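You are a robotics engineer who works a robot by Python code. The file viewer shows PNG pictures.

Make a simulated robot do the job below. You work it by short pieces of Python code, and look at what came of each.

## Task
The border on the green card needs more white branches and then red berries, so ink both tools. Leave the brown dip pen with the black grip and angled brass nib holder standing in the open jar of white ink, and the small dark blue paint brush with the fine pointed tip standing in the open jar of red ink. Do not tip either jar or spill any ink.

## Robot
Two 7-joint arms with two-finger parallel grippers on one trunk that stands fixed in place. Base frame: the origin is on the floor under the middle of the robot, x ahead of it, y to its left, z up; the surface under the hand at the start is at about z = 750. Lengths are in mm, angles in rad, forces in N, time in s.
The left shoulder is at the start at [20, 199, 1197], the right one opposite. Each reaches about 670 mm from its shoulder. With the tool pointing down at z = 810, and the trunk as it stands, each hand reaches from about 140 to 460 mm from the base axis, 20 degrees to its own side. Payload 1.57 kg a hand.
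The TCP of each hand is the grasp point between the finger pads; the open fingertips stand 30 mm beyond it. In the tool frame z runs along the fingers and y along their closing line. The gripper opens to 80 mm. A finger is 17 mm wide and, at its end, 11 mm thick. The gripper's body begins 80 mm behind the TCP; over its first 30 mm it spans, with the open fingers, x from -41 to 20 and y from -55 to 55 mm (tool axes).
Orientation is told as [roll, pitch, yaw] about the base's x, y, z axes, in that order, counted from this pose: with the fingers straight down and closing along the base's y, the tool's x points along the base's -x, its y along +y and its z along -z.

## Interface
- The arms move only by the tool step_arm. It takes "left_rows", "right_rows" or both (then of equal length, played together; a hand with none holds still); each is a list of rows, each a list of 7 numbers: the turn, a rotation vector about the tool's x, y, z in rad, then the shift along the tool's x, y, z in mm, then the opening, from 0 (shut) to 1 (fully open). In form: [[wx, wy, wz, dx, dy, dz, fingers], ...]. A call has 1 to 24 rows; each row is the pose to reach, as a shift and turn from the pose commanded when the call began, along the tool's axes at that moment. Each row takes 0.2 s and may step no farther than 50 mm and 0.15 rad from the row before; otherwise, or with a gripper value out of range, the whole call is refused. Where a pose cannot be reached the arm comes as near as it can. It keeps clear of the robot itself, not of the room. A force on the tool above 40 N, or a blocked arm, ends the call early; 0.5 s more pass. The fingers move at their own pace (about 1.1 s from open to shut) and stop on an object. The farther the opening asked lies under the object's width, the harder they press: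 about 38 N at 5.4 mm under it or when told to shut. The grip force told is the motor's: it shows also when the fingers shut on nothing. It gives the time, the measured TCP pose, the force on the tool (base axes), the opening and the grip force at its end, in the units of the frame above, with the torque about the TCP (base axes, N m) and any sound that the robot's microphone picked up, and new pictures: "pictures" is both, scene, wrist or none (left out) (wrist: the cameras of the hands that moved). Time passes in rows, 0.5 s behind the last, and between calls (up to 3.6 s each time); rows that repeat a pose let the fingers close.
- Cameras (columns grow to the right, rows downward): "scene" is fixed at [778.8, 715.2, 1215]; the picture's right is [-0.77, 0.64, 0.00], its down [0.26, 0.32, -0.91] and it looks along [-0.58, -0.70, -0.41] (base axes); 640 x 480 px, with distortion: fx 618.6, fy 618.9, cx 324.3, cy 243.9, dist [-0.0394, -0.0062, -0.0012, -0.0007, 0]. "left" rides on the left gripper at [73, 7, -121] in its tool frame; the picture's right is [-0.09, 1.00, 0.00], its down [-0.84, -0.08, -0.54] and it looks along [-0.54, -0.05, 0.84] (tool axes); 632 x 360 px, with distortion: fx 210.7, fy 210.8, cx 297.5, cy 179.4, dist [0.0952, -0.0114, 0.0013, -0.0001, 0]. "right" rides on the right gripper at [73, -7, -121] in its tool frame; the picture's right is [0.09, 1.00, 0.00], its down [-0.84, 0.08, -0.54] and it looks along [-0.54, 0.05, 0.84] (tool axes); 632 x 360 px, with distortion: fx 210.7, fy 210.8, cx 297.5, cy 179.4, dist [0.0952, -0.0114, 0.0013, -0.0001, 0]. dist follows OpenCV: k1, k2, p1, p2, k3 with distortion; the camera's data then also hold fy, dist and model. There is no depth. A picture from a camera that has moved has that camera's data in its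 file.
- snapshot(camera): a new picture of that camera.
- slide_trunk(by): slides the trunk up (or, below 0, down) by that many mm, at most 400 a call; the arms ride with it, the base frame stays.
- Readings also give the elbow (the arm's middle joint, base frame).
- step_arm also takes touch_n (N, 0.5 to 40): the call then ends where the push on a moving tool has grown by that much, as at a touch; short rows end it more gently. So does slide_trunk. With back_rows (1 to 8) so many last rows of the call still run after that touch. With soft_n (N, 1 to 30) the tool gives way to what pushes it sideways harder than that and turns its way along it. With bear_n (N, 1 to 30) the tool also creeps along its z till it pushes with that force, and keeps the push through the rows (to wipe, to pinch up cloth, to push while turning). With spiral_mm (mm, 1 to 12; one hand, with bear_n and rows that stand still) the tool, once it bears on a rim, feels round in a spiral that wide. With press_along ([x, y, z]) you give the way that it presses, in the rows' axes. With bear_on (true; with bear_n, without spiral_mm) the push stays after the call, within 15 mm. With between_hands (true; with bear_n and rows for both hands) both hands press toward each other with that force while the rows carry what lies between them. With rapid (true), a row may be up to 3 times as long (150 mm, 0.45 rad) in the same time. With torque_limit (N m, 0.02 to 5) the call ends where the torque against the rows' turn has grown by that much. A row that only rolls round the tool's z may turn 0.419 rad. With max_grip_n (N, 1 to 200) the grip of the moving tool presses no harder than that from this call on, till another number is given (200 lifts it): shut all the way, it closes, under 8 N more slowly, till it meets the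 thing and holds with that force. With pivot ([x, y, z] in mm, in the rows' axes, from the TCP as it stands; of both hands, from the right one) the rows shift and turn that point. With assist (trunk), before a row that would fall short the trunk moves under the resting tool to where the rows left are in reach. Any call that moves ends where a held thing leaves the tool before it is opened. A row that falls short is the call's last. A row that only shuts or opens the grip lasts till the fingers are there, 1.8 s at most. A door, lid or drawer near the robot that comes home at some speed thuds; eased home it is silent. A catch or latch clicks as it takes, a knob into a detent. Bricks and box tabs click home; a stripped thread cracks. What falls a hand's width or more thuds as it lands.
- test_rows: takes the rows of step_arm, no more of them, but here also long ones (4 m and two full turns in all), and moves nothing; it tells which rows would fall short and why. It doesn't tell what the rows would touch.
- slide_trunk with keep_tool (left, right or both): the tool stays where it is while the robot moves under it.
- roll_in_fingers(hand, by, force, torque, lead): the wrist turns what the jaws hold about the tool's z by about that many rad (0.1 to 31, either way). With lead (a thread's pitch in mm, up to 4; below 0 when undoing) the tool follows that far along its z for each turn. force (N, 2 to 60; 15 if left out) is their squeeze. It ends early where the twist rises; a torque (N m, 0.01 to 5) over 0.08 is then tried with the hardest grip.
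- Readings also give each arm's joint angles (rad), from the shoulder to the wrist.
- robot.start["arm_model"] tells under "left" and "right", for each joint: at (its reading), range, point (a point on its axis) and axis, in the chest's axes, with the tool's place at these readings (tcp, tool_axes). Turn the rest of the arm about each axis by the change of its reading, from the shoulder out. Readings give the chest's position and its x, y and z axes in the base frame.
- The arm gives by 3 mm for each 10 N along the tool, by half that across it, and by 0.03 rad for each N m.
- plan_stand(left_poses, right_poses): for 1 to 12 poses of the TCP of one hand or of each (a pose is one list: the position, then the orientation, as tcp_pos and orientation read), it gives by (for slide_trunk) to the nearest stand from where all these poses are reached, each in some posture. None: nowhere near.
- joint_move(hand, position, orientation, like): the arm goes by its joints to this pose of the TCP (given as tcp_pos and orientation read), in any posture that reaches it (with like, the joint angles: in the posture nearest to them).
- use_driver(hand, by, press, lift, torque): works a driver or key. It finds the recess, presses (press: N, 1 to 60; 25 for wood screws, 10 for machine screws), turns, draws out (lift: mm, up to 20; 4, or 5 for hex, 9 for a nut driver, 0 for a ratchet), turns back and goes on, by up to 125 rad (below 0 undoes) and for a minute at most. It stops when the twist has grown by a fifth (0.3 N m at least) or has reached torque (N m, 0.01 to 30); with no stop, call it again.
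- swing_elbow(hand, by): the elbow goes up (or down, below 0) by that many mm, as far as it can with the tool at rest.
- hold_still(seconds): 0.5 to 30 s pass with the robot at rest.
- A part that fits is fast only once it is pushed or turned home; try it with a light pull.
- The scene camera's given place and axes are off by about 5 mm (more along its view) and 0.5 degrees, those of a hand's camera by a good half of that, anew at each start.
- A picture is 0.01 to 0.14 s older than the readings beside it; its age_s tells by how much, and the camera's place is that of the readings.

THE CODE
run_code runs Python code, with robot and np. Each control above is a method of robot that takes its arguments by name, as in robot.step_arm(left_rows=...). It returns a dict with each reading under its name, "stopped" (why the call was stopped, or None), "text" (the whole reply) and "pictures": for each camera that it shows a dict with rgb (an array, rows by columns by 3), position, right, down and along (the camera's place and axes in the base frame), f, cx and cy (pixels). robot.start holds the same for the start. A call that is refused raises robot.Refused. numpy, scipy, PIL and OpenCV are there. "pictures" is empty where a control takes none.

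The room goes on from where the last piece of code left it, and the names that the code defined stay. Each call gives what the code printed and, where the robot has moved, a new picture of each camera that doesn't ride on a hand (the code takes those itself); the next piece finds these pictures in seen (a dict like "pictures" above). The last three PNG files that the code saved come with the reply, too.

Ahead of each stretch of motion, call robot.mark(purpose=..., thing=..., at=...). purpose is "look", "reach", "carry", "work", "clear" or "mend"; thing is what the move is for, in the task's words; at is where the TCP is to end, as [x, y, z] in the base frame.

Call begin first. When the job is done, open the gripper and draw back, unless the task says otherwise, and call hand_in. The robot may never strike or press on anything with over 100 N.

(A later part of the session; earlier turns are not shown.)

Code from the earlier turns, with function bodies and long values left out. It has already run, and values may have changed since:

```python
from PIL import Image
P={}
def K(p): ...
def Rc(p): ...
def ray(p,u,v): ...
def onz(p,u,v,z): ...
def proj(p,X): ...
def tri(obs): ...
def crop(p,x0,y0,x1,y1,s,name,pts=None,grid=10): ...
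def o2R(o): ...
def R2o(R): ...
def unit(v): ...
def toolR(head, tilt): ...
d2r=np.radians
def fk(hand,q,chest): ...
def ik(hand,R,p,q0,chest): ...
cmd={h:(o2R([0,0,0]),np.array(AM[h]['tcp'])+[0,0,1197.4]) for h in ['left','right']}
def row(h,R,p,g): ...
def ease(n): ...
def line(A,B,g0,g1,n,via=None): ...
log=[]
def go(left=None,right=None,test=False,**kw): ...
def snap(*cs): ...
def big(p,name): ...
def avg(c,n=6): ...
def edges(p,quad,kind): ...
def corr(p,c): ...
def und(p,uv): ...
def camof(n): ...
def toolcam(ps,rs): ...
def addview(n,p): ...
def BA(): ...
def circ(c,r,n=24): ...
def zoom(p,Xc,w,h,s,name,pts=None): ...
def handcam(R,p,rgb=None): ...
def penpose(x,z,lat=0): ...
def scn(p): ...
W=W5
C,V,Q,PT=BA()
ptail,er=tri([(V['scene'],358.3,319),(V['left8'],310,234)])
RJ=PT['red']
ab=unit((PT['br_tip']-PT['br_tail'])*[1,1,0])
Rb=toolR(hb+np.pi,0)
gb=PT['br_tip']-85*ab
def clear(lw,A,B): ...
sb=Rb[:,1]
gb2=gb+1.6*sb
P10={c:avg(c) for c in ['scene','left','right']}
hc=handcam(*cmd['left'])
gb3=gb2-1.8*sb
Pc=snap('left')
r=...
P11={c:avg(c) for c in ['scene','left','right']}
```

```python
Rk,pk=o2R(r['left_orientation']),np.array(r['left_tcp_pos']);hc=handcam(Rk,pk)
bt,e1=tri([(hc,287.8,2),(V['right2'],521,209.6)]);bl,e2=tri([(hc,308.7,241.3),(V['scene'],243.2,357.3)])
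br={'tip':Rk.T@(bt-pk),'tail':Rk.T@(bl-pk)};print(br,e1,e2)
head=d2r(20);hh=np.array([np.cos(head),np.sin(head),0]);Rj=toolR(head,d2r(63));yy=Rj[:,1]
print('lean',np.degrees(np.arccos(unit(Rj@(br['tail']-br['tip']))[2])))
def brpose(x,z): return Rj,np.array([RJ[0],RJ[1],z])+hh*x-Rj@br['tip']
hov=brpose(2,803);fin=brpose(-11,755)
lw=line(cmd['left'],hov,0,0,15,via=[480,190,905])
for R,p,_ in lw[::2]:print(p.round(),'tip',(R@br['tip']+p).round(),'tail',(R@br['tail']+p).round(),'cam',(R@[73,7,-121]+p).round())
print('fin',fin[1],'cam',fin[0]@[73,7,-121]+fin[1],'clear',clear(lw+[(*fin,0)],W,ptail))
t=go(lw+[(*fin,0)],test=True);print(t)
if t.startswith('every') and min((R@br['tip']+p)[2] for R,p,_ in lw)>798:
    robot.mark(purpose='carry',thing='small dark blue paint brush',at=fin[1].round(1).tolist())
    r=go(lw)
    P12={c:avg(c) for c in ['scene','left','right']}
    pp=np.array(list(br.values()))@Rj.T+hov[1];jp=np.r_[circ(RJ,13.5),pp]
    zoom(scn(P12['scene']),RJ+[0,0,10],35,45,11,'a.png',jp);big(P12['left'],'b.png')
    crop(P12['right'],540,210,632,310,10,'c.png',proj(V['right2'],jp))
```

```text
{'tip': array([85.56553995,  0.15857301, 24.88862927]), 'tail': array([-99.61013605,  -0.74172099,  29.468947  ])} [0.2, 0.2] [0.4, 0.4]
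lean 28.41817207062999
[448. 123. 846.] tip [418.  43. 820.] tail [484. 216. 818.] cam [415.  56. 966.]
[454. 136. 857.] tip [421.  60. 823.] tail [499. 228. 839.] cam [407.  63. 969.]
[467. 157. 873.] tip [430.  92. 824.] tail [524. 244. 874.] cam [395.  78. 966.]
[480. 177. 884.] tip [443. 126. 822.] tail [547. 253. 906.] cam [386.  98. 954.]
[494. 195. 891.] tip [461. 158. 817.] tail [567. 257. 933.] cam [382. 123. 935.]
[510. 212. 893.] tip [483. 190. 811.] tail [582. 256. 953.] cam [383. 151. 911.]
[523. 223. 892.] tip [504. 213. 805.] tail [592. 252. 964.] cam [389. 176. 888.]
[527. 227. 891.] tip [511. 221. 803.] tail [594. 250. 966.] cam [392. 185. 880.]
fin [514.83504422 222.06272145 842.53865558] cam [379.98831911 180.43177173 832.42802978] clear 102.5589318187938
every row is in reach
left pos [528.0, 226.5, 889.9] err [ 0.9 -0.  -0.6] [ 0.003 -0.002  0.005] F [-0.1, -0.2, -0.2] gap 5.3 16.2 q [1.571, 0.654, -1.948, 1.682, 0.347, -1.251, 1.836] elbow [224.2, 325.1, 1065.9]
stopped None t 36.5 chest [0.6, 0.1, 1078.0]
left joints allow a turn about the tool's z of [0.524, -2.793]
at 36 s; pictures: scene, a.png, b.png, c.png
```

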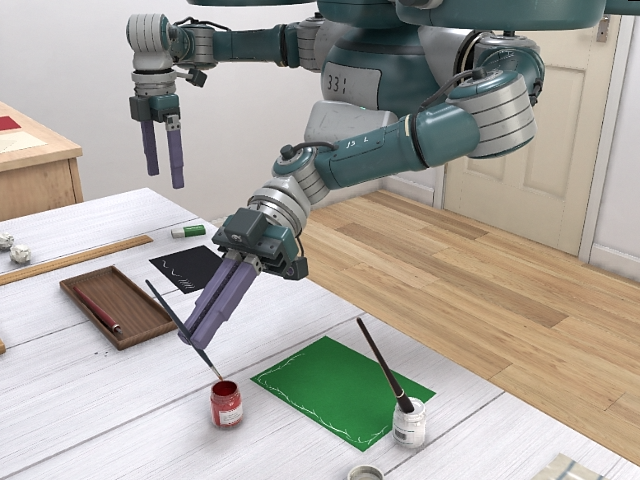

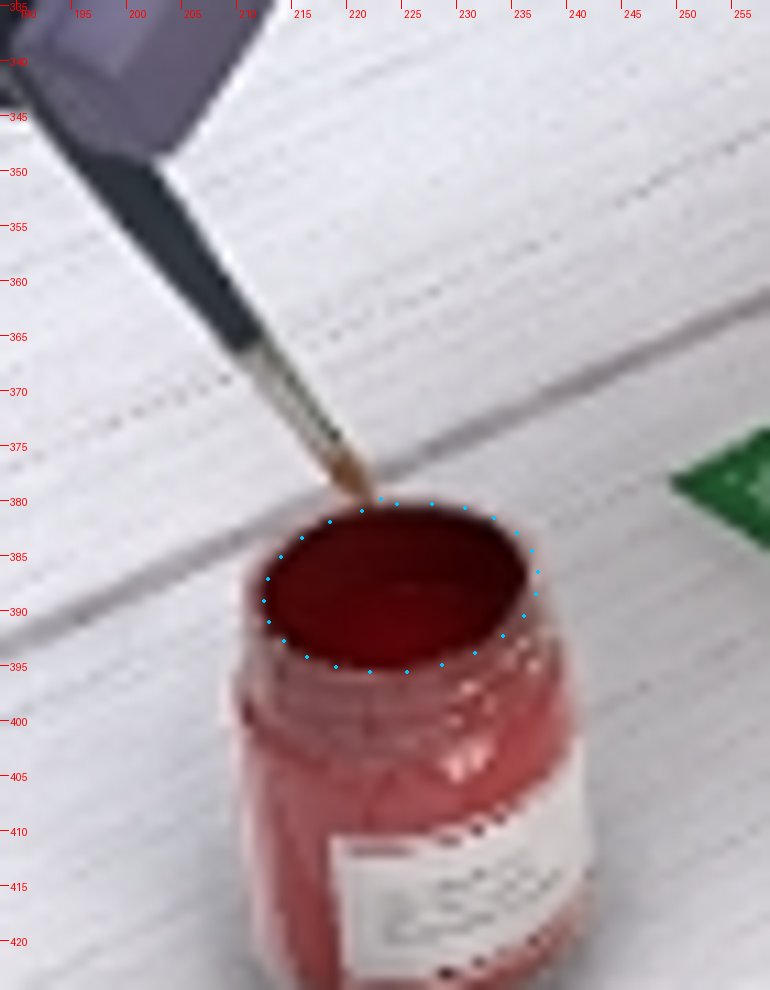

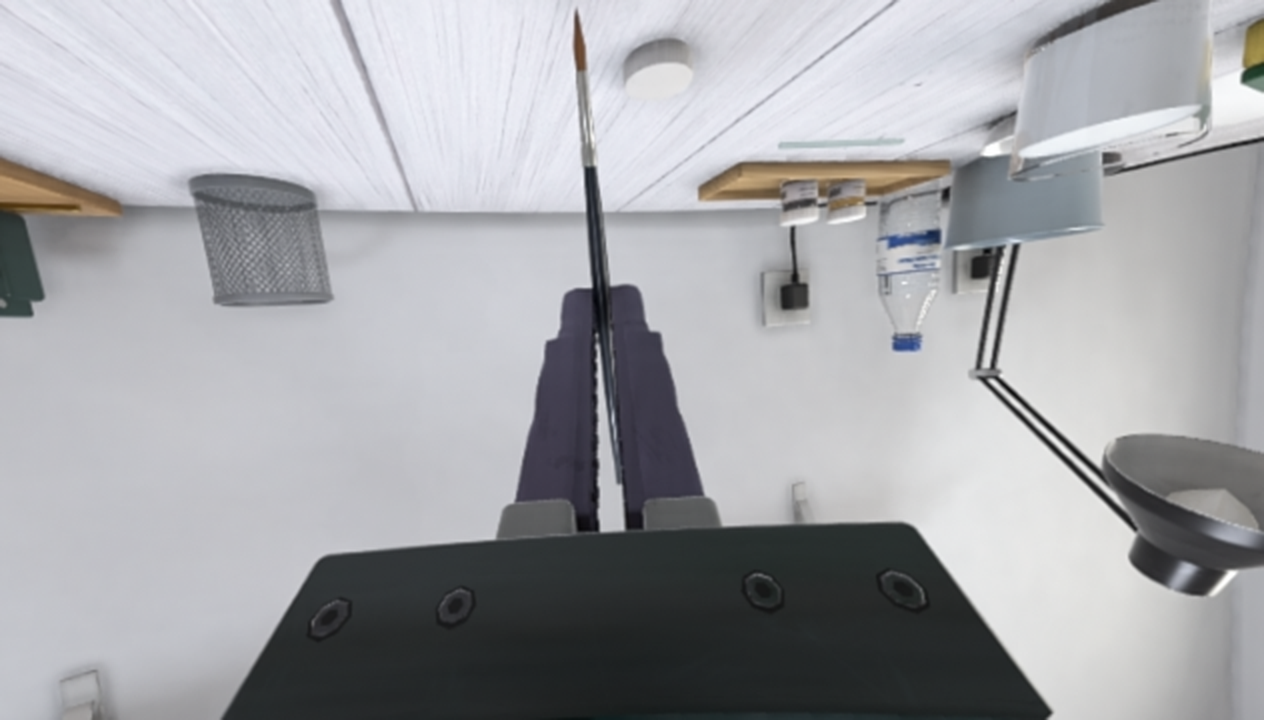

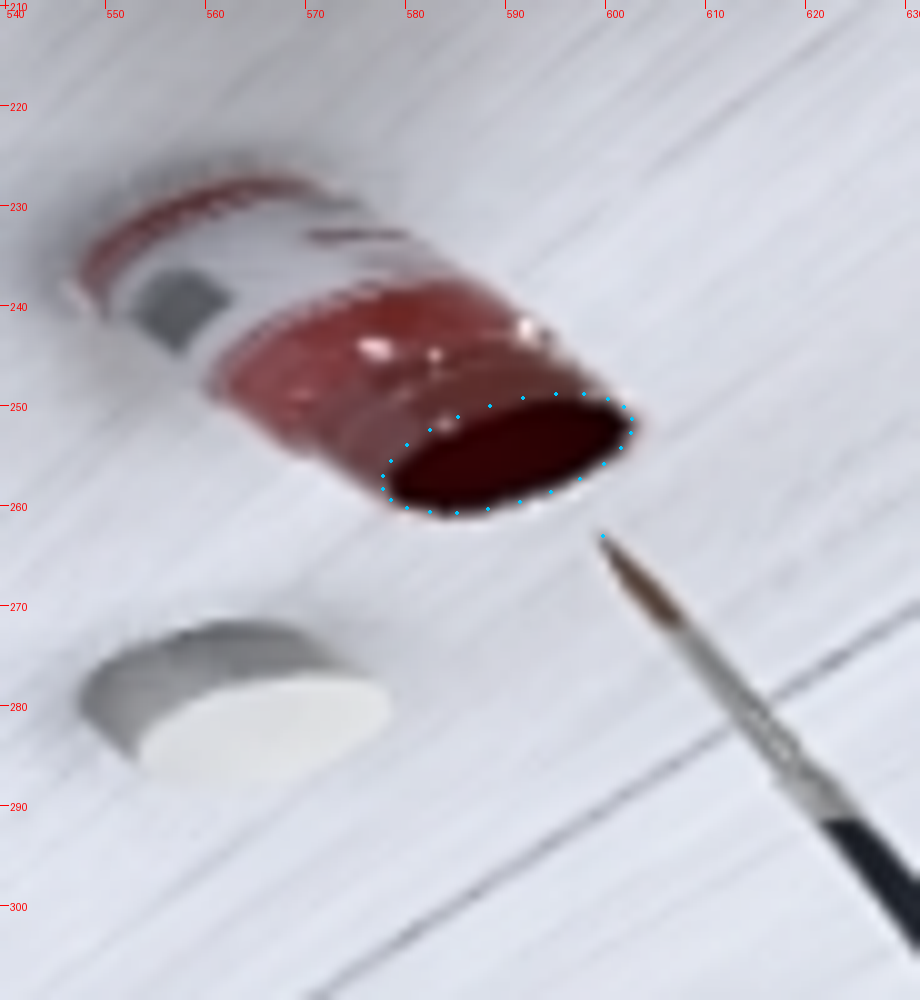

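```python
fin=brpose(-11,755.3)
r=go(line(cmd['left'],fin,0,0,10),touch_n=2.5)
P13={c:avg(c) for c in ['scene','left','right']}
pp=np.array(list(br.values()))@Rj.T+fin[1];jp=np.r_[circ(RJ,13.5),pp]
zoom(scn(P13['scene']),RJ+[0,0,0],35,45,11,'a.png',jp);crop(P13['left'],240,0,350,160,6,'b.png',proj(corr(P13['left'],C['left']),jp))
crop(P13['right'],540,210,632,310,8,'c.png',proj(V['right2'],jp))
```

```text
left pos [515.1, 221.1, 843.0] err [ 0.3 -1.   0.2] [0.002 0.001 0.004] F [-0.2, -0.2, 0.1] gap 5.3 16.1 q [1.463, 0.613, -2.004, 1.648, 0.236, -1.253, 1.96] elbow [226.3, 320.2, 1043.6]
stopped None t 39.1 chest [0.6, 0.2, 1078.0]
left joints allow a turn about the tool's z of [1.222, -2.618]
at 39 s; pictures: scene, a.png, b.png, c.png
```

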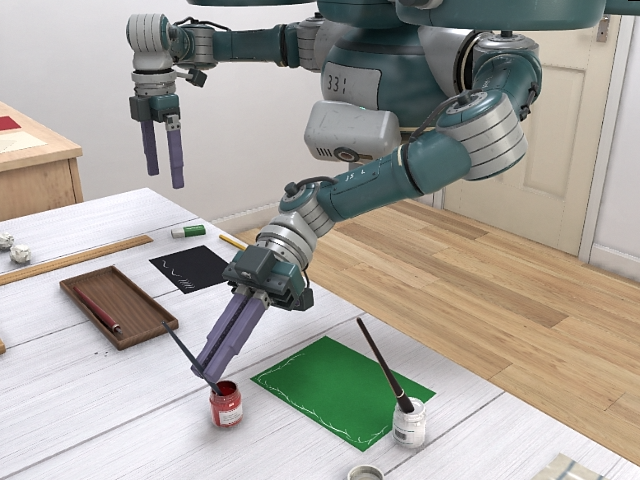

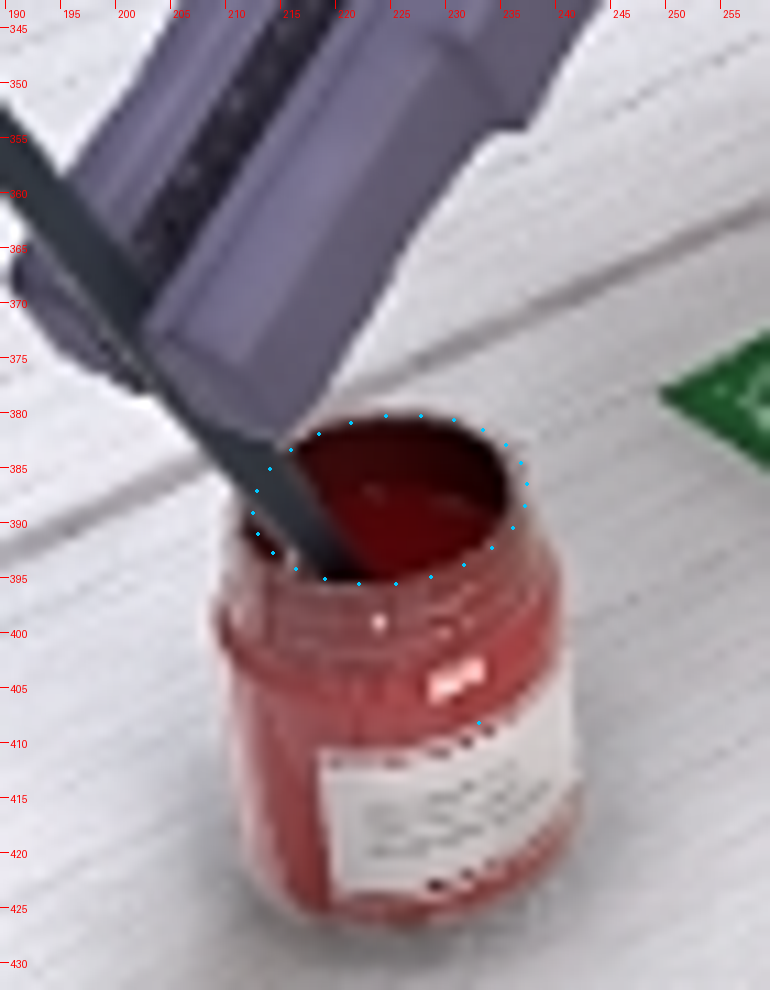

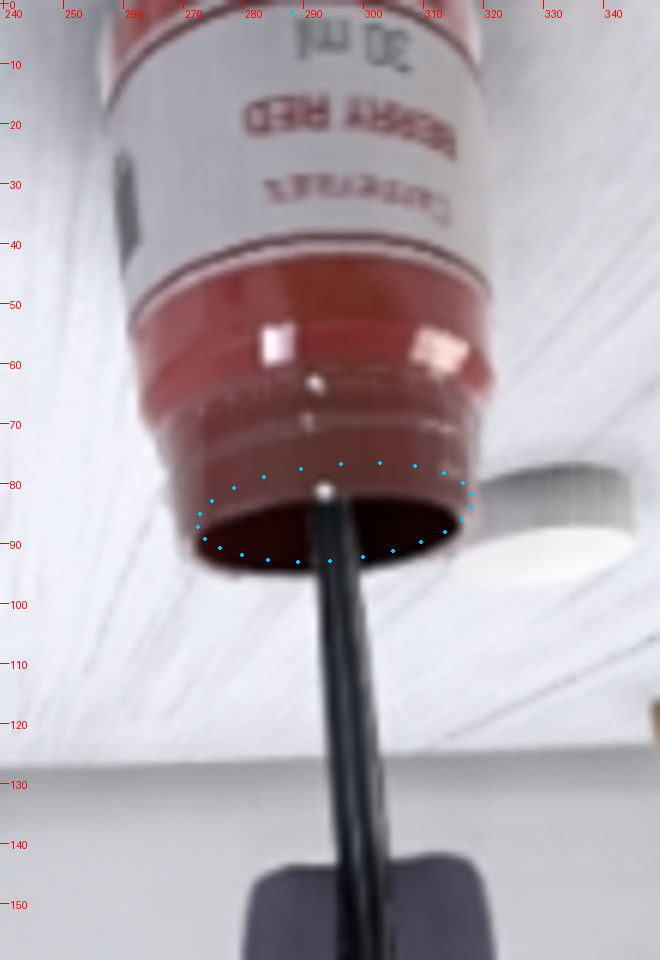

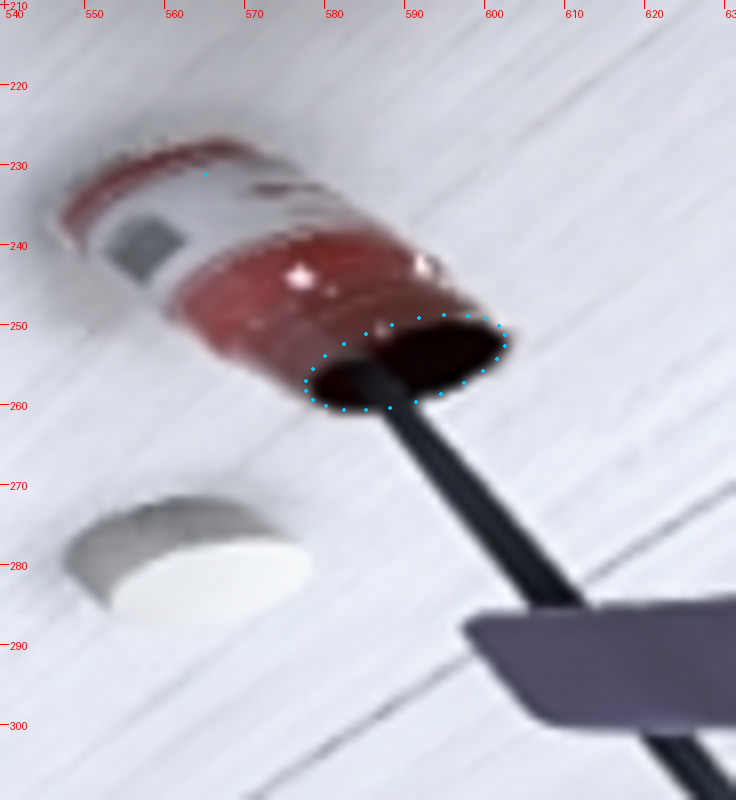

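```python
def cmp(A,B,box,s,name):
    x0,y0,x1,y1=box;a=A['rgb'][y0:y1,x0:x1];b=B['rgb'][y0:y1,x0:x1]
    d=np.clip(128+2*(b.astype(int)-a),0,255).astype(np.uint8);m=np.hstack([a,b,d])
    Image.fromarray(m).resize((m.shape[1]*s,m.shape[0]*s),Image.BICUBIC).save(name)
cmp(P12['scene'],P13['scene'],(203,372,250,437),10,'a.png');cmp(P12['right'],P13['right'],(542,220,610,270),7,'b.png')
```

```text
at 39 s; pictures: a.png, b.png
```

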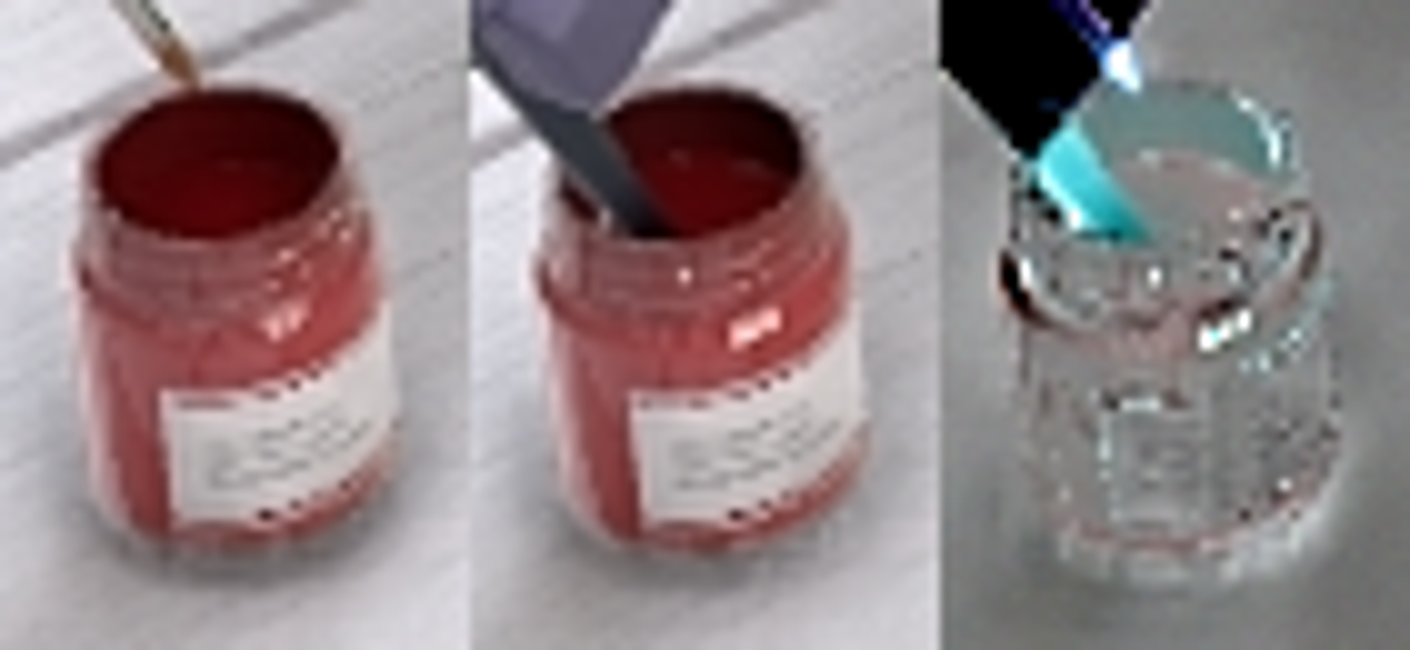

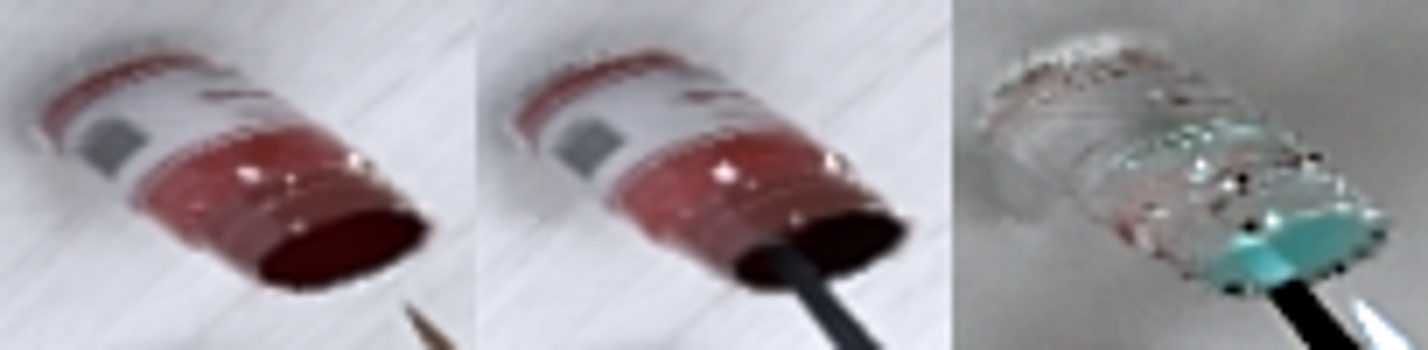

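```python
Rk,pk=cmd['left'];back=(Rk,pk-Rk[:,2]*85+[0,0,35])
ret=line((Rk,pk),back,.3,.3,8,via=pk-Rk[:,2]*50)
ret=[(R,p,gg) for (R,p,_),gg in zip(ret,[.3,.35,.5,.65,.8,.95,1,1])]
lw=[(Rk,pk,x) for x in (.16,.2,.25,.3,.3)]+ret
t=go(lw,test=True);print(t)
if t.startswith('every'):
    robot.mark(purpose='clear',thing='small dark blue paint brush',at=back[1].round(1).tolist())
    r=go(lw)
    P14={c:avg(c) for c in ['scene','left','right']}
    crop(P14['scene'],130,280,460,480,4,'a.png',grid=50);big(P14['left'],'b.png');cmp(P['scene'],P14['scene'],(0,180,480,480),1,'c.png')
    print([l for rr in log for l in rr['text'].splitlines() if 'sound' in l.lower() or 'heard' in l.lower()])
```

```text
every row is in reach
left pos [445.1, 197.2, 917.4] err [1.4 1.  1. ] [-0.002  0.001 -0.004] F [-0.5, 0.5, 0.6] gap 80.0 0.0 q [1.634, 0.721, -1.932, 2.154, 0.375, -1.625, 1.932] elbow [218.3, 338.3, 1080.5]
stopped None t 42.8 chest [0.2, -0.5, 1075.9]
left joints allow a turn about the tool's z of [0.349, -2.618]
[]
at 43 s; pictures: scene, a.png, b.png, c.png
```

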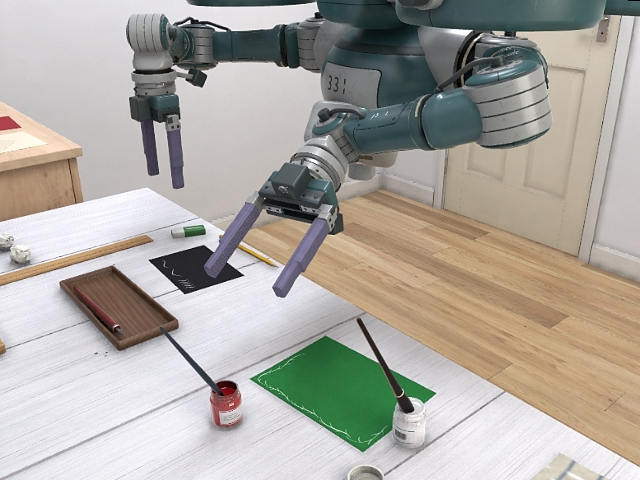

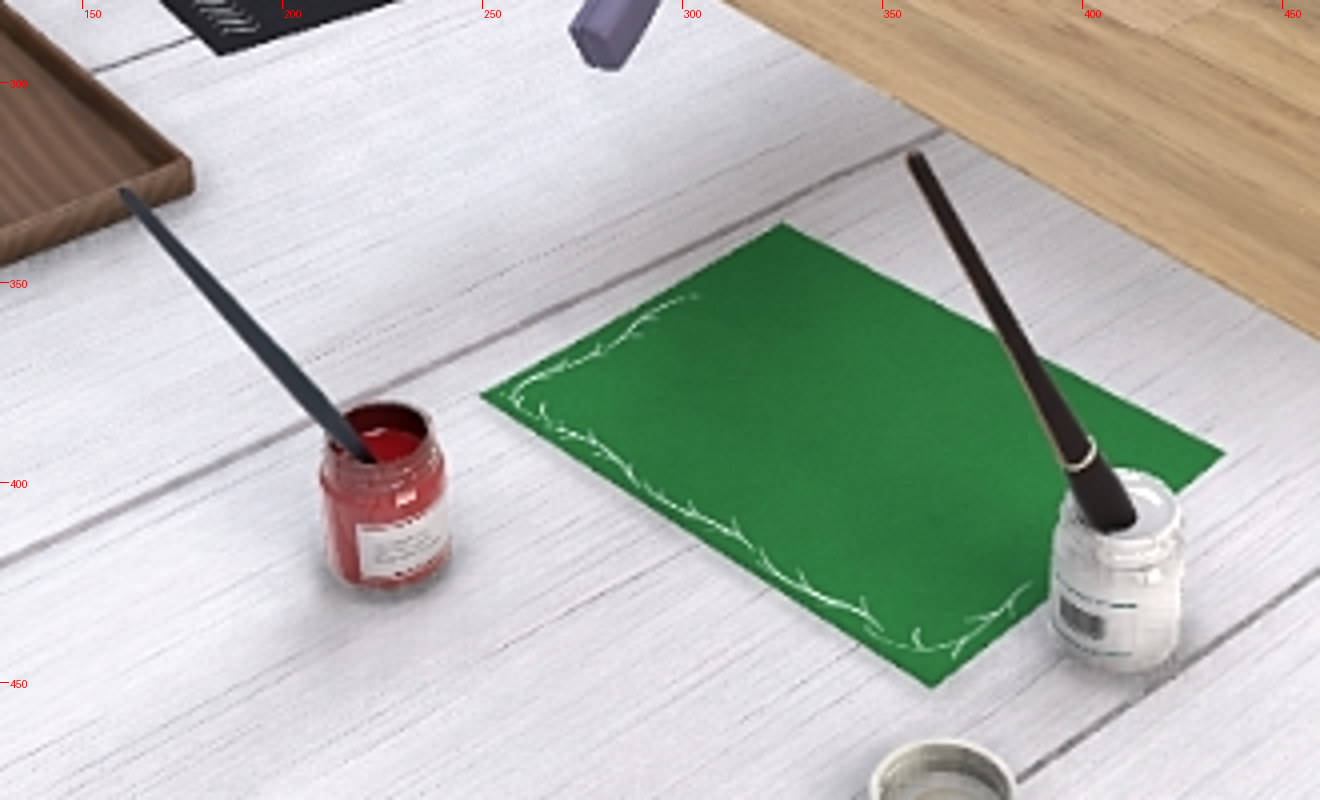

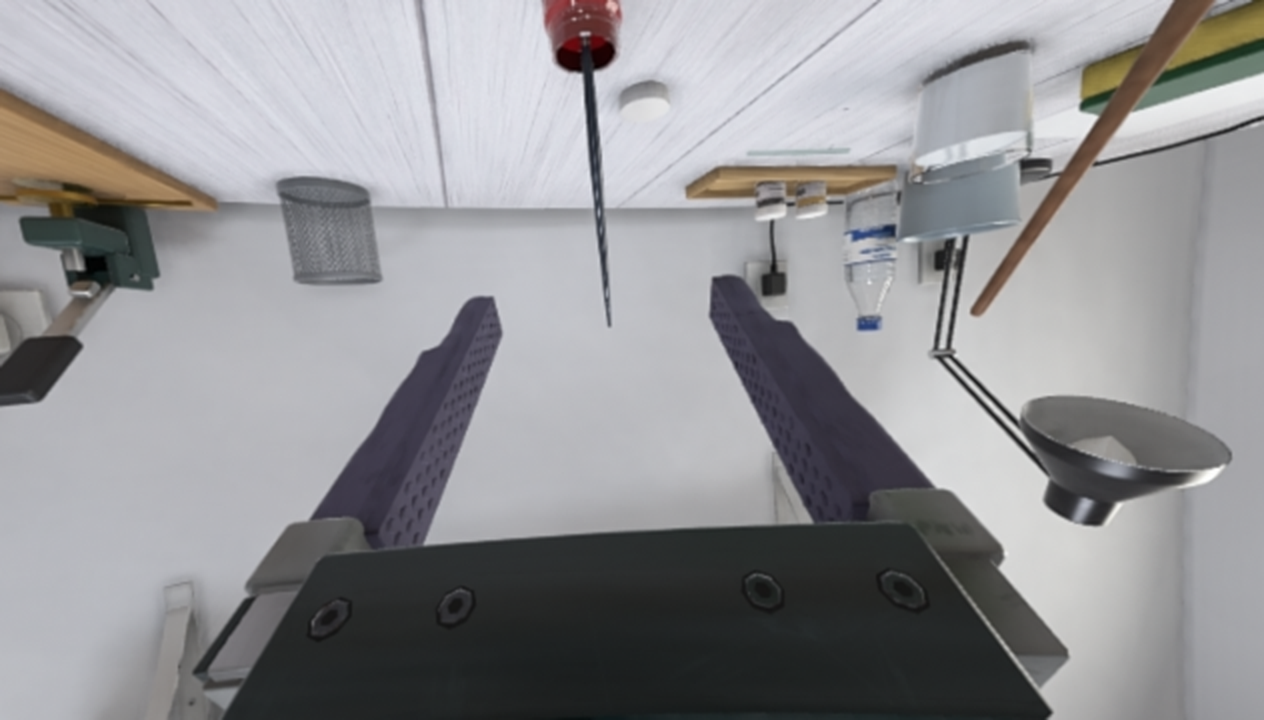

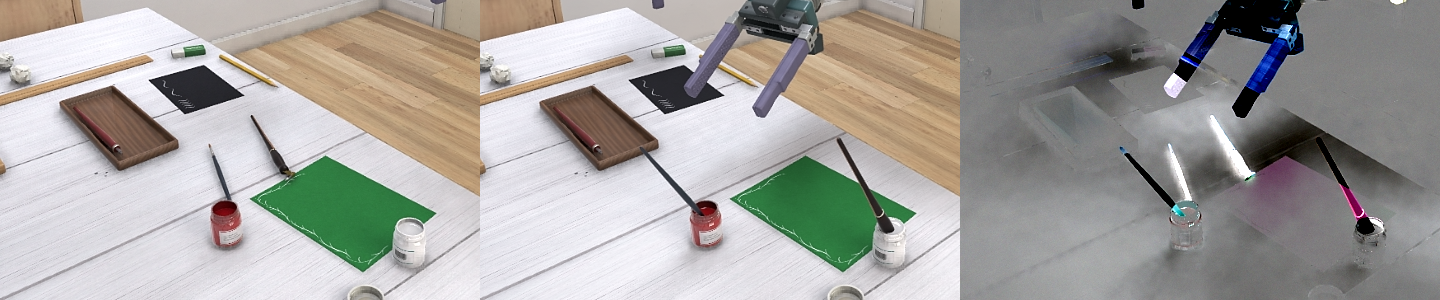

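```python
r=robot.hold_still(seconds=2);P15={'scene':avg('scene')}
cmp(P14['scene'],P15['scene'],(145,305,445,465),2,'a.png')
```

```text
at 45 s; pictures: scene, a.png
```

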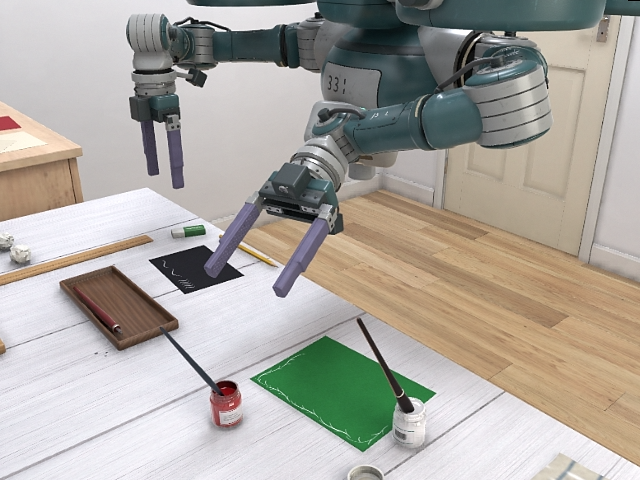

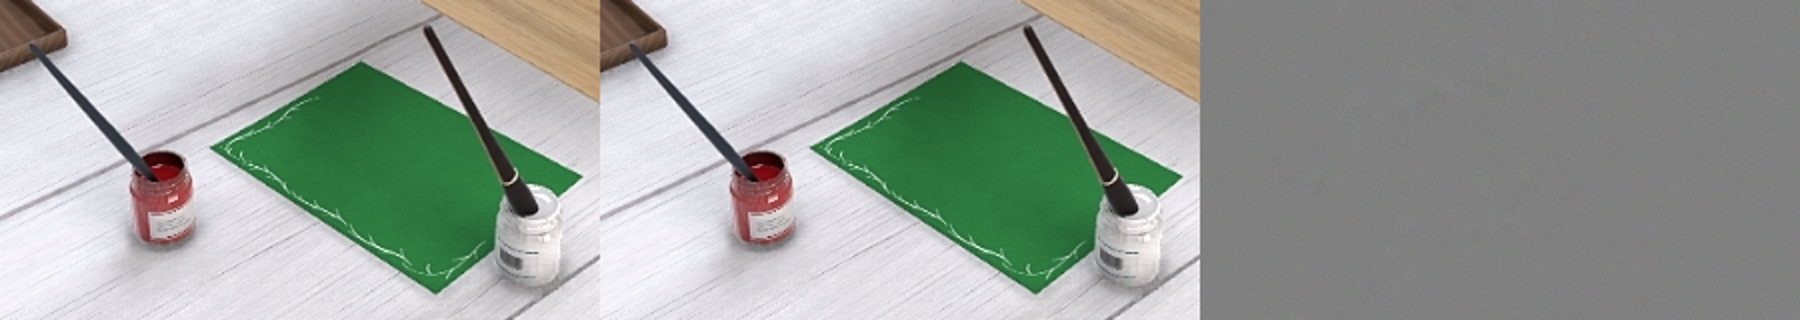

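Request:
hand_in()

```text
Handed in.
```

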